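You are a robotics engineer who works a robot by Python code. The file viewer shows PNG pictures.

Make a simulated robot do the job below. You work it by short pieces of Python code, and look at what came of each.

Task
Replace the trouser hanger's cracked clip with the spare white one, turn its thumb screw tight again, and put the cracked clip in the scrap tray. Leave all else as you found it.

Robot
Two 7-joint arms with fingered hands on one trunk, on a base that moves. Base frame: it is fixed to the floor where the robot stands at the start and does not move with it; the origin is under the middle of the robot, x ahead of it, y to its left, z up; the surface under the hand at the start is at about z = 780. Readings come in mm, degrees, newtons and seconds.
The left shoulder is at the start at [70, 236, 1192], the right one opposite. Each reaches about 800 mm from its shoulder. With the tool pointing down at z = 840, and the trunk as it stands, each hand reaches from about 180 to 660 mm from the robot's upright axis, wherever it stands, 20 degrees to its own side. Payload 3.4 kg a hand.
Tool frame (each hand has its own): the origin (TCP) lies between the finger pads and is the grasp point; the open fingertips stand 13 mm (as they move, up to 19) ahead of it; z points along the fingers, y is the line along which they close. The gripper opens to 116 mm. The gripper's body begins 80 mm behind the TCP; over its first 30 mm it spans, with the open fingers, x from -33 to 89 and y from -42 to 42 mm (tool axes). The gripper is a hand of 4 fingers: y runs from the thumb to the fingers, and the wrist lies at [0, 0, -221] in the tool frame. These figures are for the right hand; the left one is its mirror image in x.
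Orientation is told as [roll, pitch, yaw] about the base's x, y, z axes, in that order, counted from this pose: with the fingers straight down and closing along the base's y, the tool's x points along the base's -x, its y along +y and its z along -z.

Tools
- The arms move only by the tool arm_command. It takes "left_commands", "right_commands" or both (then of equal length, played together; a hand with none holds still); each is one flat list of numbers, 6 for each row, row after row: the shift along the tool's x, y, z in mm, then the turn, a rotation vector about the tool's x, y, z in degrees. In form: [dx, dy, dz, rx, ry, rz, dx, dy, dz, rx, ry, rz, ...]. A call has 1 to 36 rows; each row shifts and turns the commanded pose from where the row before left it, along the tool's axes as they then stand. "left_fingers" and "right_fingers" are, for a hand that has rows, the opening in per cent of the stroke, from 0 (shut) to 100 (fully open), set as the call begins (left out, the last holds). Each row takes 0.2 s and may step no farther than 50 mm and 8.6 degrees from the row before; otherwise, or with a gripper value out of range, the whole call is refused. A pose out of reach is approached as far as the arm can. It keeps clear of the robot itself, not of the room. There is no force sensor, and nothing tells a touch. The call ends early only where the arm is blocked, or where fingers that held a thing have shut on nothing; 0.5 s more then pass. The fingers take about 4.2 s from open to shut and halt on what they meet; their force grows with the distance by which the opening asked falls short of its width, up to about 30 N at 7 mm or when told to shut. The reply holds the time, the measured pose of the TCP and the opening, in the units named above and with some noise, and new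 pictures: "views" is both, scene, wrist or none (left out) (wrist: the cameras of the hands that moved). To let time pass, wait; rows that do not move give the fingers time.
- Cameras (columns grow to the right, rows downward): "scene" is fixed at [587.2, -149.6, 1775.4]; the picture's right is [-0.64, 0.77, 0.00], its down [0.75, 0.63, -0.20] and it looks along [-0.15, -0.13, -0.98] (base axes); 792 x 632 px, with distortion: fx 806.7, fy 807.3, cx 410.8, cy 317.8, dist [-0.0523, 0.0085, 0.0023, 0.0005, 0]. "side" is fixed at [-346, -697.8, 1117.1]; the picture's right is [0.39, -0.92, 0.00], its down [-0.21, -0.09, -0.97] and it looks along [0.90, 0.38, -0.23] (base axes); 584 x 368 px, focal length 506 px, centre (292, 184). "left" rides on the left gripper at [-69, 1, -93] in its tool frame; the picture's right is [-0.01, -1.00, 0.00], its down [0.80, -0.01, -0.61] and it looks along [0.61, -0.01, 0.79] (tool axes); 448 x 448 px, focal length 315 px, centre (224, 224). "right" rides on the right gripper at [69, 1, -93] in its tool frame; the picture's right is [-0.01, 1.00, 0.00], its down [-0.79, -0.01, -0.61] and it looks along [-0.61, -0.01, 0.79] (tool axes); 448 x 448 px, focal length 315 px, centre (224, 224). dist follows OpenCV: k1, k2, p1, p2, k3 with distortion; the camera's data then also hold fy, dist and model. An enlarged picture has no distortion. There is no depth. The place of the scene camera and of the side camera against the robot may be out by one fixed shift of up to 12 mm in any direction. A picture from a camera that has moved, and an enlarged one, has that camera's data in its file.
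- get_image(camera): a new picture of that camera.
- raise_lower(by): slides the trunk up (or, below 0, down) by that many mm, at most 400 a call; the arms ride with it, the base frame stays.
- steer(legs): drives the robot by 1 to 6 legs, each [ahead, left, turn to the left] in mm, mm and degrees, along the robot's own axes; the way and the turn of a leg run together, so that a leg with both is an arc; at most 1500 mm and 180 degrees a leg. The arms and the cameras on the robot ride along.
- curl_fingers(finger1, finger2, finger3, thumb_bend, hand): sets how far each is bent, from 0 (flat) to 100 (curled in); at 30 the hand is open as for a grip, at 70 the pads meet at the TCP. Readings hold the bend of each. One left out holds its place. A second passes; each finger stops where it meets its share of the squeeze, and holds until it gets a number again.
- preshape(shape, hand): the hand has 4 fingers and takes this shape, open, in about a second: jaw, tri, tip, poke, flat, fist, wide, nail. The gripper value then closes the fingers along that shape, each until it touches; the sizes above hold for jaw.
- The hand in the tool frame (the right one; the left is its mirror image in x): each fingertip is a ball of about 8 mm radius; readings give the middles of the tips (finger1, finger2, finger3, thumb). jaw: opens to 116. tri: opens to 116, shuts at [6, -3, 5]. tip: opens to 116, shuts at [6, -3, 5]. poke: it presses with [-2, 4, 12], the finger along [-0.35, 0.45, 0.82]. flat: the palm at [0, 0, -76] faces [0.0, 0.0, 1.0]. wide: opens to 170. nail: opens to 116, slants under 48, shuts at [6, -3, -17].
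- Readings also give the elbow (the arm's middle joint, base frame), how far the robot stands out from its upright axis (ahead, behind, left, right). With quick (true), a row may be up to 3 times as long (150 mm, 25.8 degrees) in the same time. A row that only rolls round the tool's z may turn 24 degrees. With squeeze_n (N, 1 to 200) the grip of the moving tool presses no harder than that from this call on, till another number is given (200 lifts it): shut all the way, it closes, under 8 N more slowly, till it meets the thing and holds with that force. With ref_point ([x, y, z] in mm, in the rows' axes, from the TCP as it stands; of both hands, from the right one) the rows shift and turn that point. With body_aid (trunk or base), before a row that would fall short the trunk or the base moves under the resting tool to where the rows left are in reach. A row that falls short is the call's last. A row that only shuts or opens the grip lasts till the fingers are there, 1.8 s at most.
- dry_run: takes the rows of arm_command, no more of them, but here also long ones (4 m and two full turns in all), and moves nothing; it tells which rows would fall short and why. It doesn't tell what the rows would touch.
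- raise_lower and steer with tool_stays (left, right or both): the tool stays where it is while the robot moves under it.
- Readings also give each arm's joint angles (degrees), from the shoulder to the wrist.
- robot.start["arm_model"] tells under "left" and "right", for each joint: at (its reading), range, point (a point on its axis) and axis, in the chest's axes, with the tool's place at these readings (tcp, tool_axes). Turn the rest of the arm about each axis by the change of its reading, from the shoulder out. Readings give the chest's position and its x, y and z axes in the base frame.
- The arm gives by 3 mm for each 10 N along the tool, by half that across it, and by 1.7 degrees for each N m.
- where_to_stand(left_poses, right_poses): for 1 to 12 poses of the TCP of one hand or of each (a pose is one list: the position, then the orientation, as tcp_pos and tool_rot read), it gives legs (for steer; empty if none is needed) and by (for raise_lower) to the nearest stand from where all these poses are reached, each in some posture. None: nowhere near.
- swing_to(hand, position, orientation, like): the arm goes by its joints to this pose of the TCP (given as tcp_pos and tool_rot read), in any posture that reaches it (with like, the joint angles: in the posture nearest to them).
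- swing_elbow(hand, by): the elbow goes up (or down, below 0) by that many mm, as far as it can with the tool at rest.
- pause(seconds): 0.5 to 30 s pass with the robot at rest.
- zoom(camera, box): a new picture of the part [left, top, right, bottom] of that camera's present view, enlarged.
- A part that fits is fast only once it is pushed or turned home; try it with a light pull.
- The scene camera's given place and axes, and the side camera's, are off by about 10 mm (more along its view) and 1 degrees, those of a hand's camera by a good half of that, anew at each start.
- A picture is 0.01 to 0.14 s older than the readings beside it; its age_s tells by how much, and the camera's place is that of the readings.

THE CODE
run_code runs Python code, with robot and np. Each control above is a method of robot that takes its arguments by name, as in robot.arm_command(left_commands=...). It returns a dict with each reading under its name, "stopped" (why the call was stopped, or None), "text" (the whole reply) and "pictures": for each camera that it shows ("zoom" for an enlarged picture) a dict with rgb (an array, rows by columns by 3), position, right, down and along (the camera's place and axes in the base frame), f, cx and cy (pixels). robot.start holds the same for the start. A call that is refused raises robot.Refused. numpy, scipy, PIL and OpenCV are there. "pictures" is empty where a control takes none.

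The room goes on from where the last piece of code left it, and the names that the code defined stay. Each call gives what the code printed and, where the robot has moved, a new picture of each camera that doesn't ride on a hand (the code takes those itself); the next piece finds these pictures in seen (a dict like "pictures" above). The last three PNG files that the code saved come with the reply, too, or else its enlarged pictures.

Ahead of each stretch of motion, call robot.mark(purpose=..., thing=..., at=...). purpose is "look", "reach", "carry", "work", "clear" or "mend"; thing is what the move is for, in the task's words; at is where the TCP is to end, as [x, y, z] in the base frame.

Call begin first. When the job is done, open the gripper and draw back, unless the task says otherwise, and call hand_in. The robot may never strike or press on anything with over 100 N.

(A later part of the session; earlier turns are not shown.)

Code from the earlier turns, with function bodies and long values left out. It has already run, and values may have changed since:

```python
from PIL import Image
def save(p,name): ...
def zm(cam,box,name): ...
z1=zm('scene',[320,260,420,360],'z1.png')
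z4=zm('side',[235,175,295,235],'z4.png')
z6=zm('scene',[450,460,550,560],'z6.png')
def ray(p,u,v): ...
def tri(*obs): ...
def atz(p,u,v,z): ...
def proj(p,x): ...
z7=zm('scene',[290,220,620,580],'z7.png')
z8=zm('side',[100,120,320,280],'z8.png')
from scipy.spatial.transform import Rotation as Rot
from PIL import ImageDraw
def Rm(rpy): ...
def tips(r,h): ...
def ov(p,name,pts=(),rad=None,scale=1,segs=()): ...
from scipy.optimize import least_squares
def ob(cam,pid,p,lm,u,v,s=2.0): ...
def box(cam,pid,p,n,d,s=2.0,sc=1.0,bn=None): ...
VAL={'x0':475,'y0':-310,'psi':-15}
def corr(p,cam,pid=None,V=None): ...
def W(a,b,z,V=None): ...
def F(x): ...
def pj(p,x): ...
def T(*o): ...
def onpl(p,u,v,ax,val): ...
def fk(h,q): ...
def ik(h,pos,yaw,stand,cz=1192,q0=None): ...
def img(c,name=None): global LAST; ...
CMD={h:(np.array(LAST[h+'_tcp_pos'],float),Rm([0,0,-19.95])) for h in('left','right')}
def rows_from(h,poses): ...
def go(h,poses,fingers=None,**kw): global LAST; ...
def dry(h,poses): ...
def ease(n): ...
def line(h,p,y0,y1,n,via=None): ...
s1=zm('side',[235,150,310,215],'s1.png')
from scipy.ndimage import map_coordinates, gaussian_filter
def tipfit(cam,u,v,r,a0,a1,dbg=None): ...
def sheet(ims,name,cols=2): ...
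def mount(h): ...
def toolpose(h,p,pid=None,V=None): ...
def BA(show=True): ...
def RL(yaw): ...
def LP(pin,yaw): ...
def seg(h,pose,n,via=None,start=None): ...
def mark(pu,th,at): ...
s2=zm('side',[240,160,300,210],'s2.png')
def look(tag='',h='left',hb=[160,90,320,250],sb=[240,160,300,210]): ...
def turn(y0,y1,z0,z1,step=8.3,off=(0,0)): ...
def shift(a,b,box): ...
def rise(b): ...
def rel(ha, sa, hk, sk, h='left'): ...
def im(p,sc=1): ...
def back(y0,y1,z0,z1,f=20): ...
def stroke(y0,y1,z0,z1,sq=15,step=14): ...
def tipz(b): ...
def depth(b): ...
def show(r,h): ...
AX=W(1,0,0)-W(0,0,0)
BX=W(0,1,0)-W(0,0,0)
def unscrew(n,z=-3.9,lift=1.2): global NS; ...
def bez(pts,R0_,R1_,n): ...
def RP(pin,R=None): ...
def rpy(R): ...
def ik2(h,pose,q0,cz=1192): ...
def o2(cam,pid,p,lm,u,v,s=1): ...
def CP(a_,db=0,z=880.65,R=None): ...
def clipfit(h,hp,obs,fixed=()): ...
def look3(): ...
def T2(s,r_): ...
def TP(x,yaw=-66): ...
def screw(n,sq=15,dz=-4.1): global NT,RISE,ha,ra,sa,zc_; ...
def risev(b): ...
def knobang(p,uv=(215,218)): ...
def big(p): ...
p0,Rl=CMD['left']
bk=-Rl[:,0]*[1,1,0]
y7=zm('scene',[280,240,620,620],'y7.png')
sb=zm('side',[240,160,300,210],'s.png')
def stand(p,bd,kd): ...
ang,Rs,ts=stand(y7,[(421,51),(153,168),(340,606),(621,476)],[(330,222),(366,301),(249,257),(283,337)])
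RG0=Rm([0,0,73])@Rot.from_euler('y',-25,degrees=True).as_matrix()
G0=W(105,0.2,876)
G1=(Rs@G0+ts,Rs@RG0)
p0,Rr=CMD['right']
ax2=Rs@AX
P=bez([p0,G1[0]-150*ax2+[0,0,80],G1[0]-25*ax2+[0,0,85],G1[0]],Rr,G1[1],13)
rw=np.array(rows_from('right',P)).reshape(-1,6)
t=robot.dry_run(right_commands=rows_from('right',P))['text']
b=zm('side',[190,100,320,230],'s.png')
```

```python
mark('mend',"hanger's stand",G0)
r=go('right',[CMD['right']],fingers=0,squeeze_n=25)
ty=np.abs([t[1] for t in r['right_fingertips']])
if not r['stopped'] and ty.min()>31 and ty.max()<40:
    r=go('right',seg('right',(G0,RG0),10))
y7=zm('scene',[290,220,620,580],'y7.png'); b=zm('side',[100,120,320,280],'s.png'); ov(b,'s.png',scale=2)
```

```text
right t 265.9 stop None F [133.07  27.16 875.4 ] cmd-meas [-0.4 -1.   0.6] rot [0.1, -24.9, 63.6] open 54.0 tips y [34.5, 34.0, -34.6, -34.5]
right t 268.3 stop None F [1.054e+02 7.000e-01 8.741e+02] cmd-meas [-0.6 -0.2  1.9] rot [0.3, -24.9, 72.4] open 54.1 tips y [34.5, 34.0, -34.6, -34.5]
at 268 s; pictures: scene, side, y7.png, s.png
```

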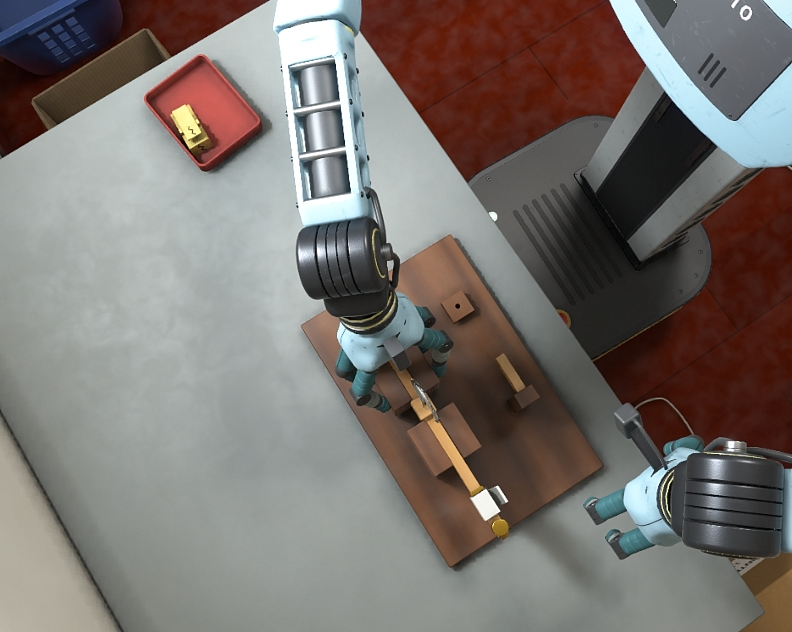

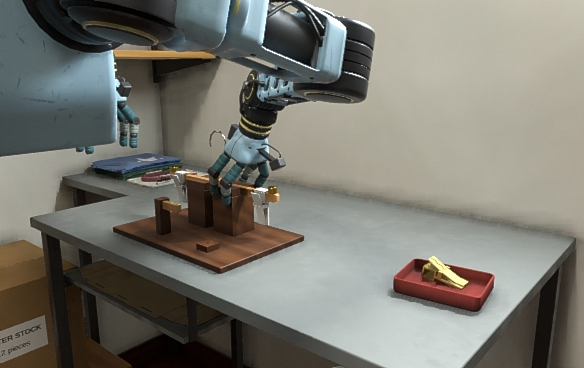

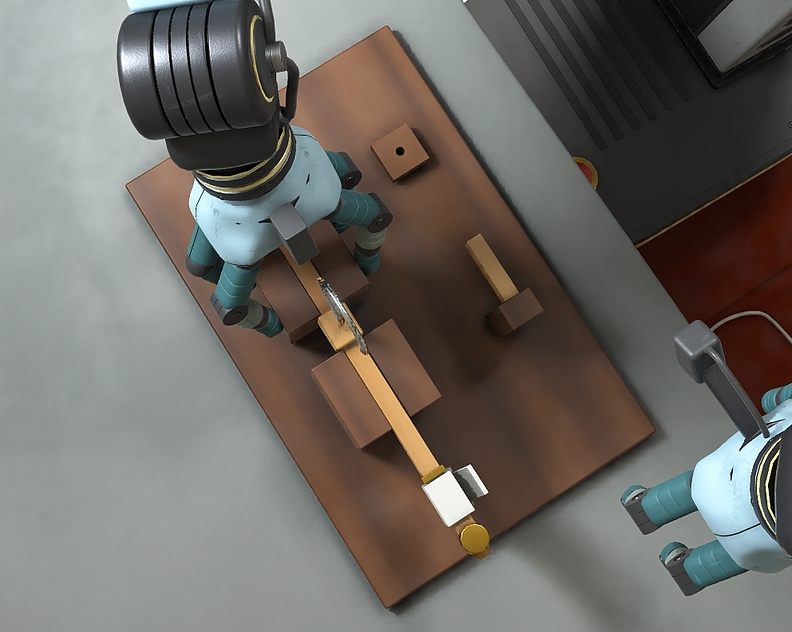

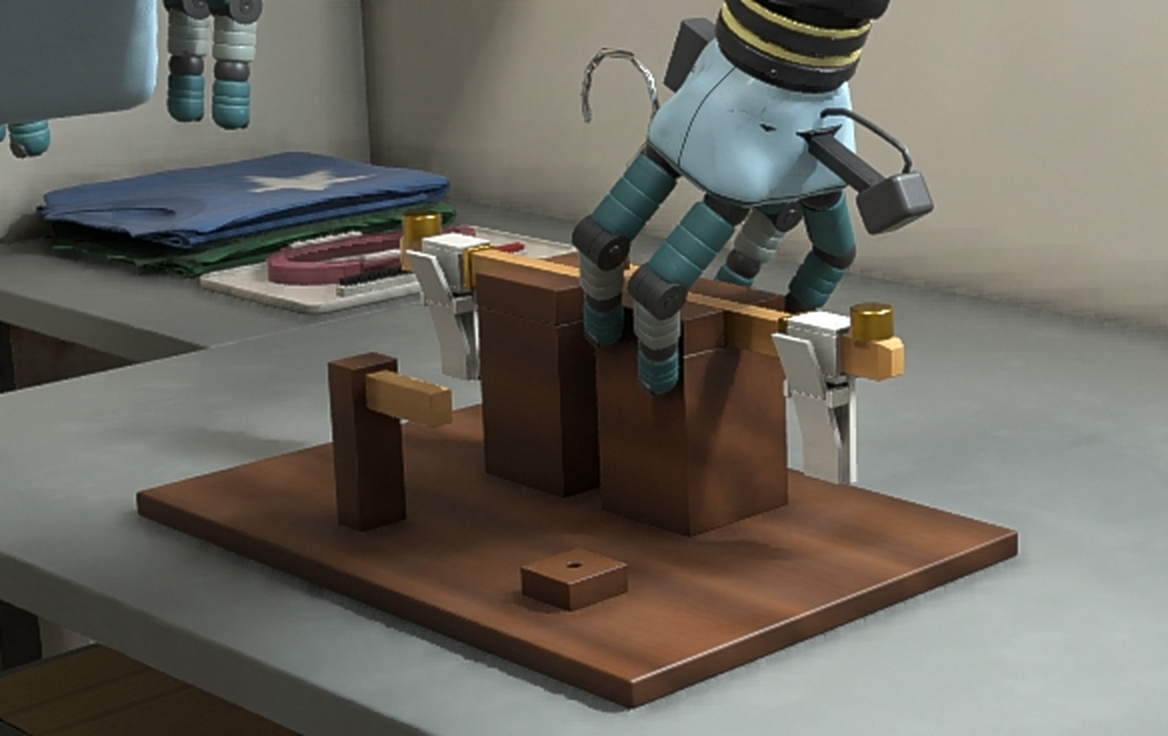

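```python
P=[CMD['right']]+bez([G0,G0-25*AX+[0,0,85],G0-120*AX+[0,0,110],G0-230*AX-40*BX+[0,0,120]],RG0,RG0,11)
mark('clear',"hanger's stand",P[-1][0])
r=go('right',P,fingers=75)
y7=zm('scene',[290,220,620,580],'y7.png'); y1=zm('scene',[320,260,420,360],'y1.png'); sb=zm('side',[240,160,300,210],'s.png'); ov(sb,'s.png',scale=2); rise(sb); print(risev(sb))
```

```text
right t 272.1 stop None F [-125.96  -39.28  996.5 ] cmd-meas [-0.1  1.  -0.5] rot [0.1, -25.1, 72.8] open 86.9 tips y [52.2, 51.9, -51.8, -50.5]
knob [-0.88 -0.23] bar tip [-0.75 -0.32] rise 0.09
(0.13, array([-0.75, -0.32]))
at 272 s; pictures: scene, side, y7.png, y1.png, s.png
```

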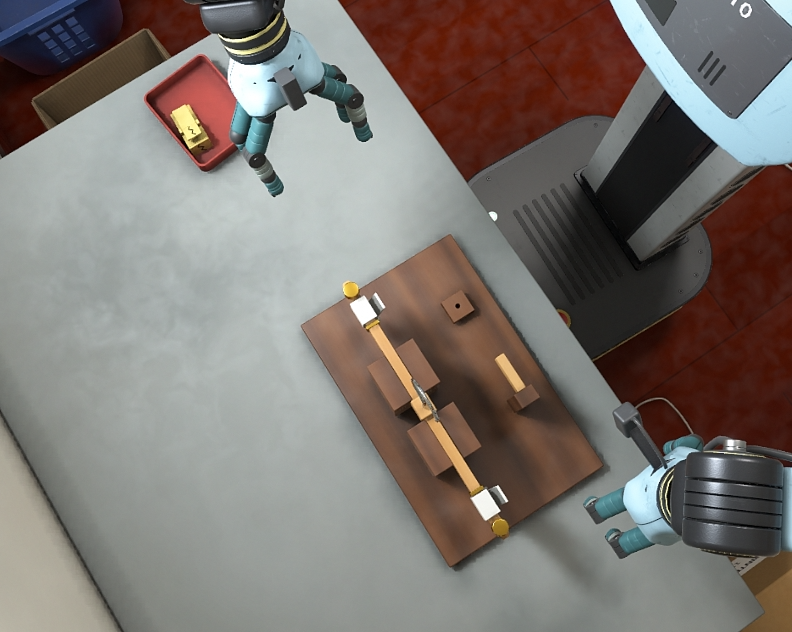

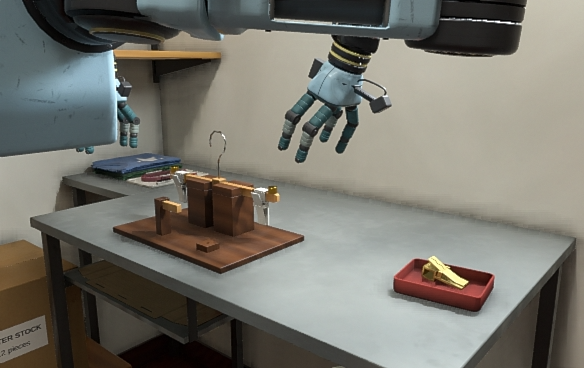

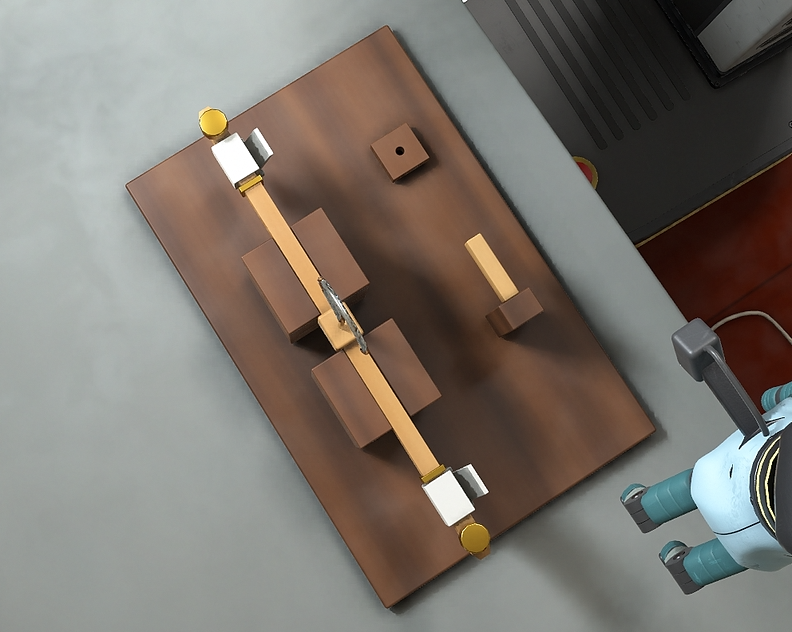

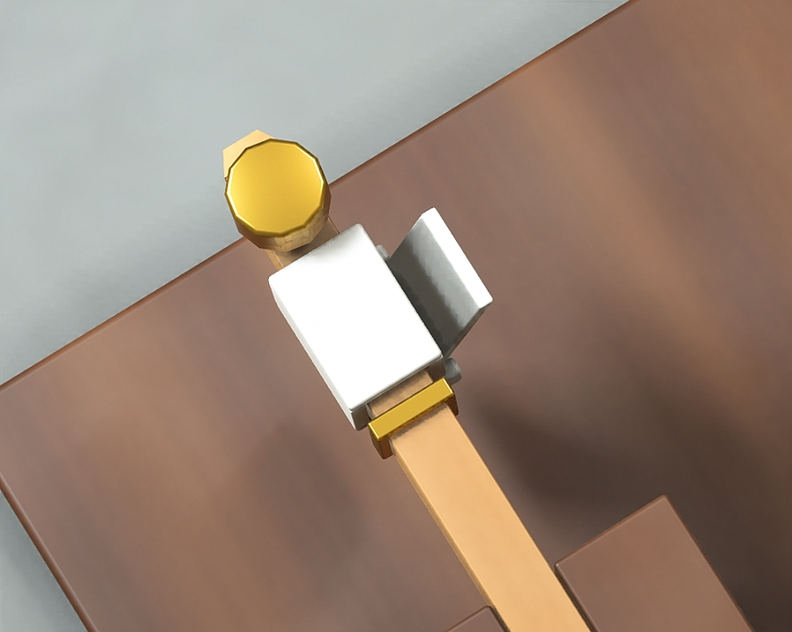

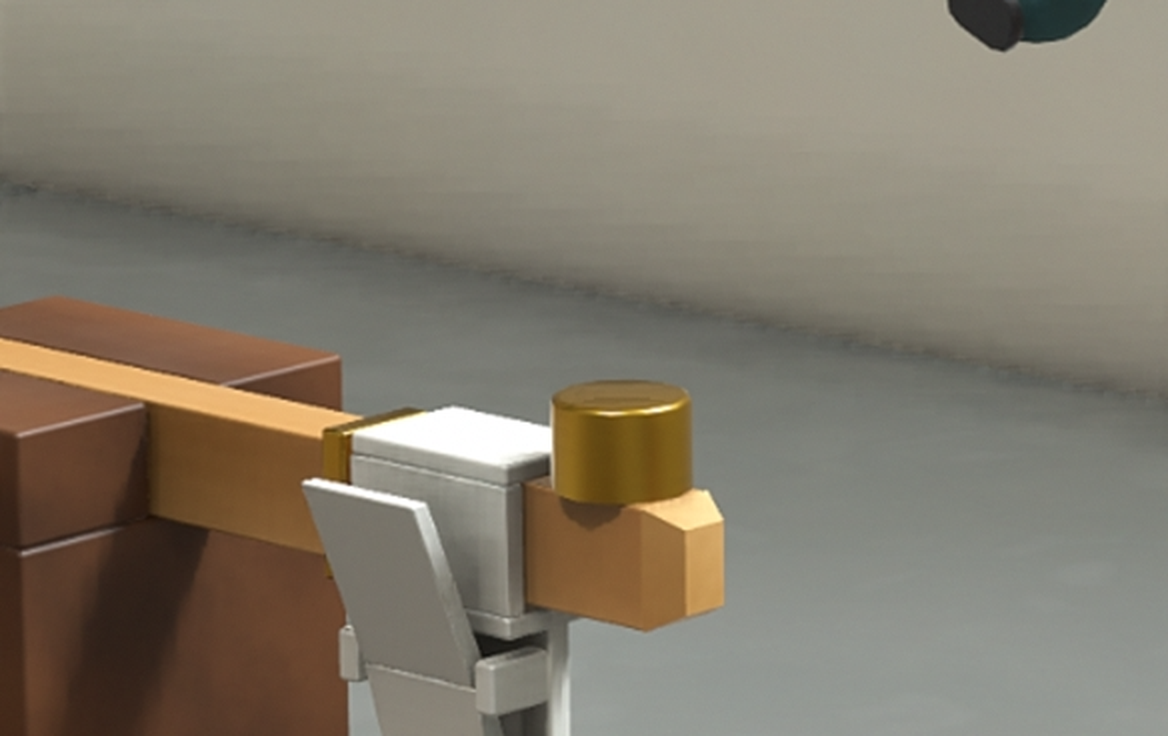

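```python
def avg(cam,box,n=4):
    ps=[robot.zoom(camera=cam,box=box)['pictures']['zoom'] for i in range(n)]; q=dict(ps[0]); q['rgb']=np.mean([p['rgb'].astype(float) for p in ps],0); return q
def edgeoff(p,pts,half=4.0):
    uv=np.array([pj(p,x) for x in pts]); t=np.gradient(uv,axis=0); t/=np.linalg.norm(t,axis=1)[:,None]; n=np.c_[-t[:,1],t[:,0]]
    o=0; I=p['rgb'].astype(float)
    for it in range(3):
        s=np.arange(-half,half+.01,.25)+o
        pr=np.stack([map_coordinates(I[...,c],[uv[:,1,None]+n[:,1,None]*s-.5,uv[:,0,None]+n[:,0,None]*s-.5],order=3).mean(0) for c in range(3)],1)
        g=np.linalg.norm(np.gradient(pr,axis=0),axis=1); w=np.clip(g-.5*g.max(),0,None); o=(w*s).sum()/w.sum(); half=2.5
    return o,n
def Lg(a,b,n=15): return np.linspace(np.array(a,float),np.array(b,float),n)
def arc(z,a0,a1,r=8.9,n=15): th=np.radians(np.linspace(a0,a1,n)); return np.c_[r*np.cos(th),r*np.sin(th),np.full(n,z)]
E_side=[('bar',Lg((-8,-6,872.5),(8,-6,872.5))),('bar',Lg((-14,-2.8,875),(-14,2.8,875))),('bar',Lg((-14,-2.8,886),(-14,2.8,886))),('bar',Lg((-14,3.5,876),(-14,3.5,885))),('bar',Lg((-14,-3.5,876),(-14,-3.5,885))),('bar',Lg((-9.7,-5.7,888.1),(-13.3,-3.9,886.3))),('bar',Lg((-9.7,-5.7,872.9),(-13.3,-3.9,874.6))),('bar',Lg((50,6,888.4),(60,6,888.4))),('bar',Lg((52,-6,872.5),(75,-6,872.5))),
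 ('knob',arc(900.4,15,80,8.4)),('knob',arc(888.5,185,220)),('knob',arc(888.5,225,255)),('knob',Lg((-6.6,6,890),(-6.6,6,898)))]
E_scene=[('bar',Lg((50,6,888.4),(78,6,888.4))),('bar',Lg((50,-6,888.4),(78,-6,888.4))),('bar',Lg((-14,-2.8,886),(-14,2.8,886))),('knob',arc(900.2,215,275,8.9)),('knob',arc(900.2,110,140,8.9))]
E_far=[('bar',Lg((225,6,888.4),(250,6,888.4))),('bar',Lg((225,-6,888.4),(250,-6,888.4)))]
E_hook=[('bar',Lg((149.8,0,905),(149.8,0,925)))]
sets=[('side',s2,[240,160,300,210],E_side),('side',z4,[235,175,295,235],E_side),('side',s1,[235,150,310,215],E_side),('scene',z1,[320,260,420,360],E_scene),('scene',z6,[450,460,550,560],E_far)]
def mv(P,x,kind):
    Q=P+([0,0,x[6]] if kind=='knob' else 0); c=np.array([0,0,880.]); Q=(Q-c)@Rot.from_rotvec(x[3:6],degrees=True).as_matrix().T+c+x[:3]; return np.array([W(*q) for q in Q])
NOW=[avg(c,b) for c,p,b,E in sets]
x=np.array([-.1,-1.0,0,0,0,.9,0.])
for it in range(3):
    A=[];y=[];lab=[]
    for (cam,p0_,b,E),pn in zip(sets,NOW):
        c0,cn=corr(p0_,cam),corr(pn,cam)
        for i,(kind,P) in enumerate(E):
            o0,_=edgeoff(c0,mv(P,np.zeros(7),kind)); X=mv(P,x,kind); o1,n=edgeoff(cn,X); u=np.array([pj(cn,q) for q in X])
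            A.append([((np.array([pj(cn,q) for q in mv(P,x+.01*e,kind)])-u)*n).sum(1).mean()/.01 for e in np.eye(7)]); y.append(o1-o0); lab.append((cam,i))
    A,y=np.array(A),np.array(y); s=least_squares(lambda d:(A@d-y)/.15,np.zeros(7),loss='soft_l1'); x=x+s.x
print(x.round(3),'sd h',np.sqrt(np.linalg.inv(A.T@A)[6,6])*.15); print([(l,round(float(v),2)) for l,v in zip(lab,A@s.x-y)])
z8n=avg('side',[100,120,320,280]); print('hook top px',shift(z8,z8n,(560,52,680,140))*3.87,'hook foot px',shift(z8,z8n,(585,255,660,300))*3.87)
```

```text
[-0.232 -1.136 -0.023 -0.044 -0.033  1.058  0.036] sd h 0.018620116970428063
[(('side', 0), 0.04), (('side', 1), -0.13), (('side', 2), 0.11), (('side', 3), 0.14), (('side', 4), -0.09), (('side', 5), 0.1), (('side', 6), -0.27), (('side', 7), -0.21), (('side', 8), -0.04), (('side', 9), -0.14), (('side', 10), -0.23), (('side', 11), 0.06), (('side', 12), 0.08), (('side', 0), -0.2), (('side', 1), 0.05), (('side', 2), 0.14), (('side', 3), -0.06), (('side', 4), 0.23), (('side', 5), 0.19), (('side', 6), 0.02), (('side', 7), 0.03), (('side', 8), 0.09), (('side', 9), 0.11), (('side', 10), -0.07), (('side', 11), 0.48), (('side', 12), -0.11), (('side', 0), 0.23), (('side', 1), -0.16), (('side', 2), 0.14), (('side', 3), 0.1), (('side', 4), -0.24), (('side', 5), -0.14), (('side', 6), -0.09), (('side', 7), 0.02), (('side', 8), 0.04), (('side', 9), -0.11), (('side', 10), 0.03), (('side', 11), -0.21), (('side', 12), -0.13), (('scene', 0), 0.01), (('scene', 1), 0.06), (('scene', 2), 0.13), (('scene', 3), 0.05), (('scene', 4), 0.07), (('scene', 0), -0.03), (('scene', 1), 0.01)]
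hook top px [ 1.548  -0.4257] hook foot px [1.6254 0.3483]
at 272 s; pictures: 490_zoom.png, 491_zoom.png, 492_zoom.png
```

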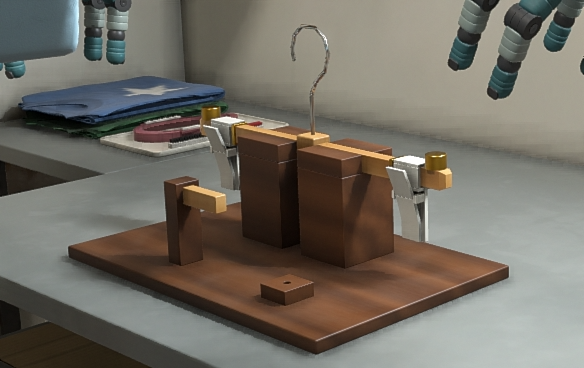

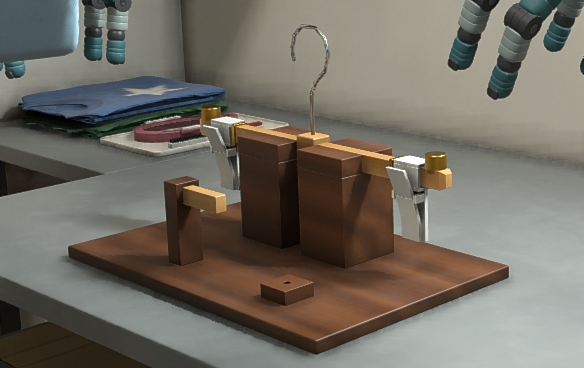

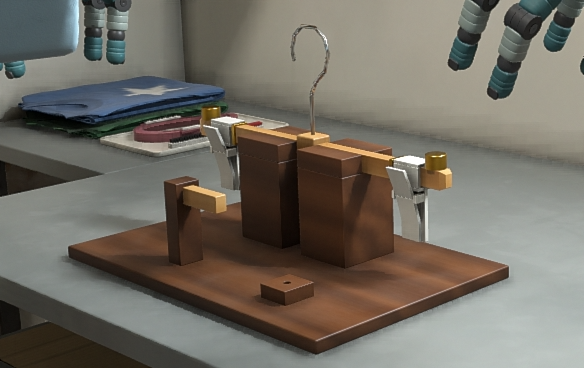

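```python
import glob,os
fs=sorted(glob.glob('**/*_zoom.png',recursive=True)+glob.glob('../*_zoom.png'),key=lambda f:int(os.path.basename(f).split('_')[0])); print(len(fs),fs[-3:])
c=[f for f in fs[-75:] if Image.open(f).size==(448,448)]; print(c)
ims=[]
for f in c[-16:][0::2]:
    I=Image.open(f).convert('RGB'); ImageDraw.Draw(I).text((5,5),os.path.basename(f),fill=(255,255,255)); ims.append(I)
if ims: sheet(ims,'old.png',cols=4)
```

```text
293 ['pics/490_zoom.png', 'pics/491_zoom.png', 'pics/492_zoom.png']
['pics/385_zoom.png', 'pics/387_zoom.png', 'pics/389_zoom.png', 'pics/392_zoom.png', 'pics/394_zoom.png', 'pics/396_zoom.png', 'pics/398_zoom.png', 'pics/400_zoom.png', 'pics/402_zoom.png', 'pics/404_zoom.png', 'pics/406_zoom.png', 'pics/409_zoom.png', 'pics/411_zoom.png', 'pics/414_zoom.png', 'pics/416_zoom.png', 'pics/418_zoom.png', 'pics/420_zoom.png', 'pics/423_zoom.png', 'pics/425_zoom.png', 'pics/429_zoom.png', 'pics/431_zoom.png', 'pics/434_zoom.png', 'pics/436_zoom.png', 'pics/438_zoom.png', 'pics/440_zoom.png', 'pics/443_zoom.png', 'pics/445_zoom.png']
at 272 s; pictures: old.png
```

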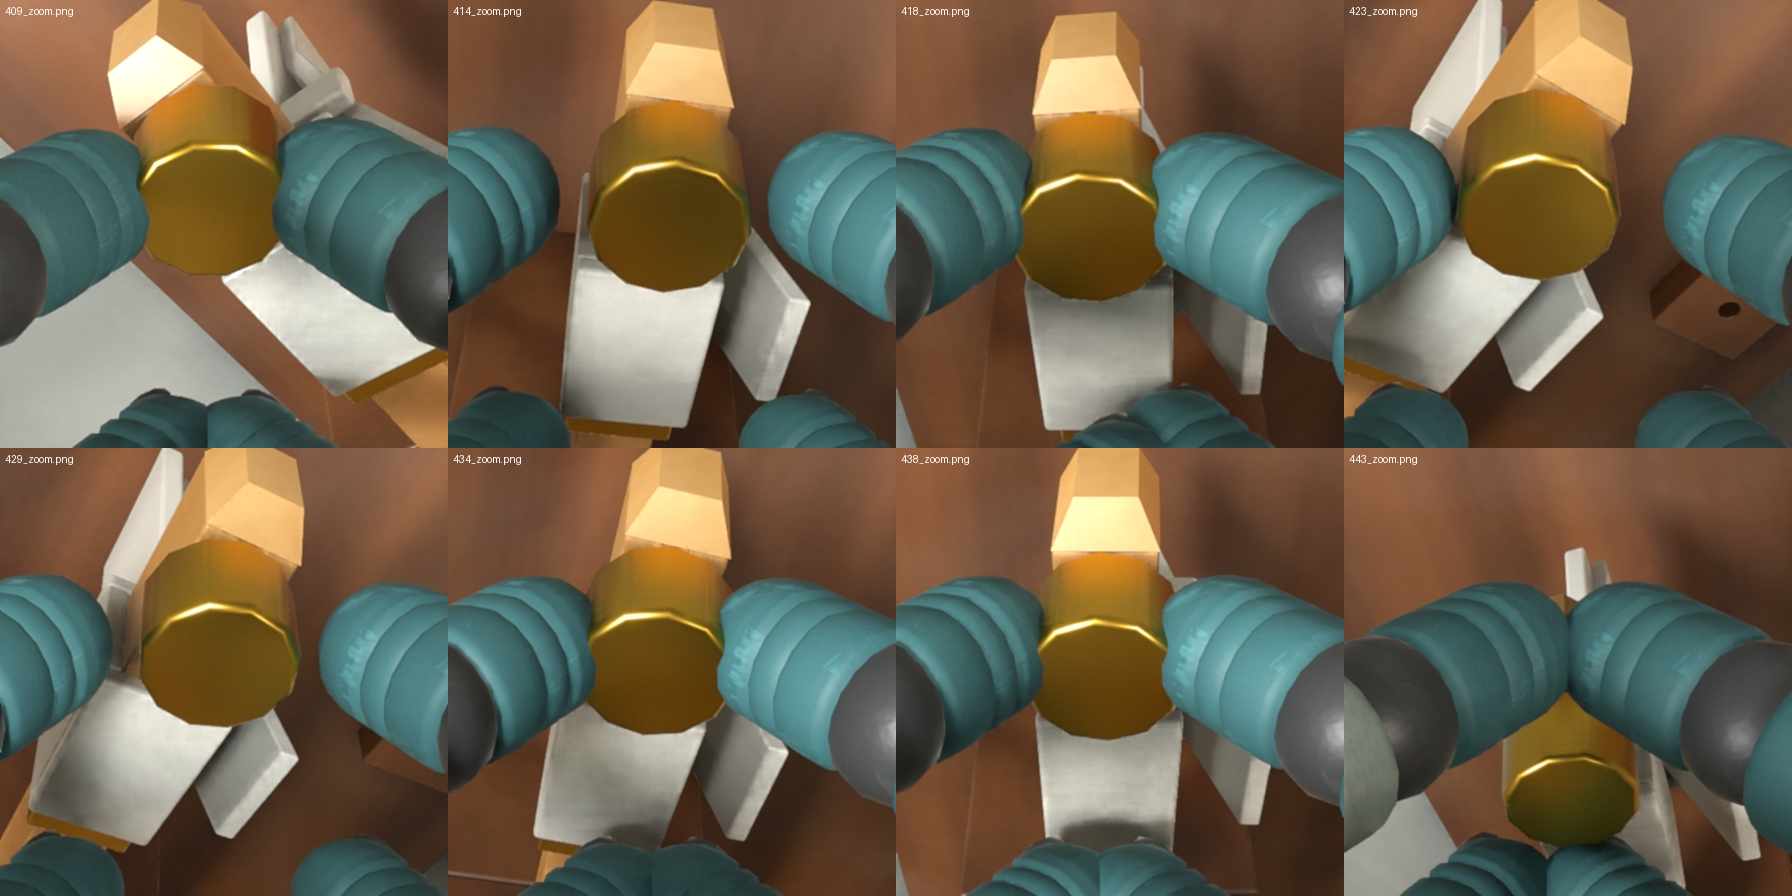

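Request:
hand_in()

```text
Handed in.
```

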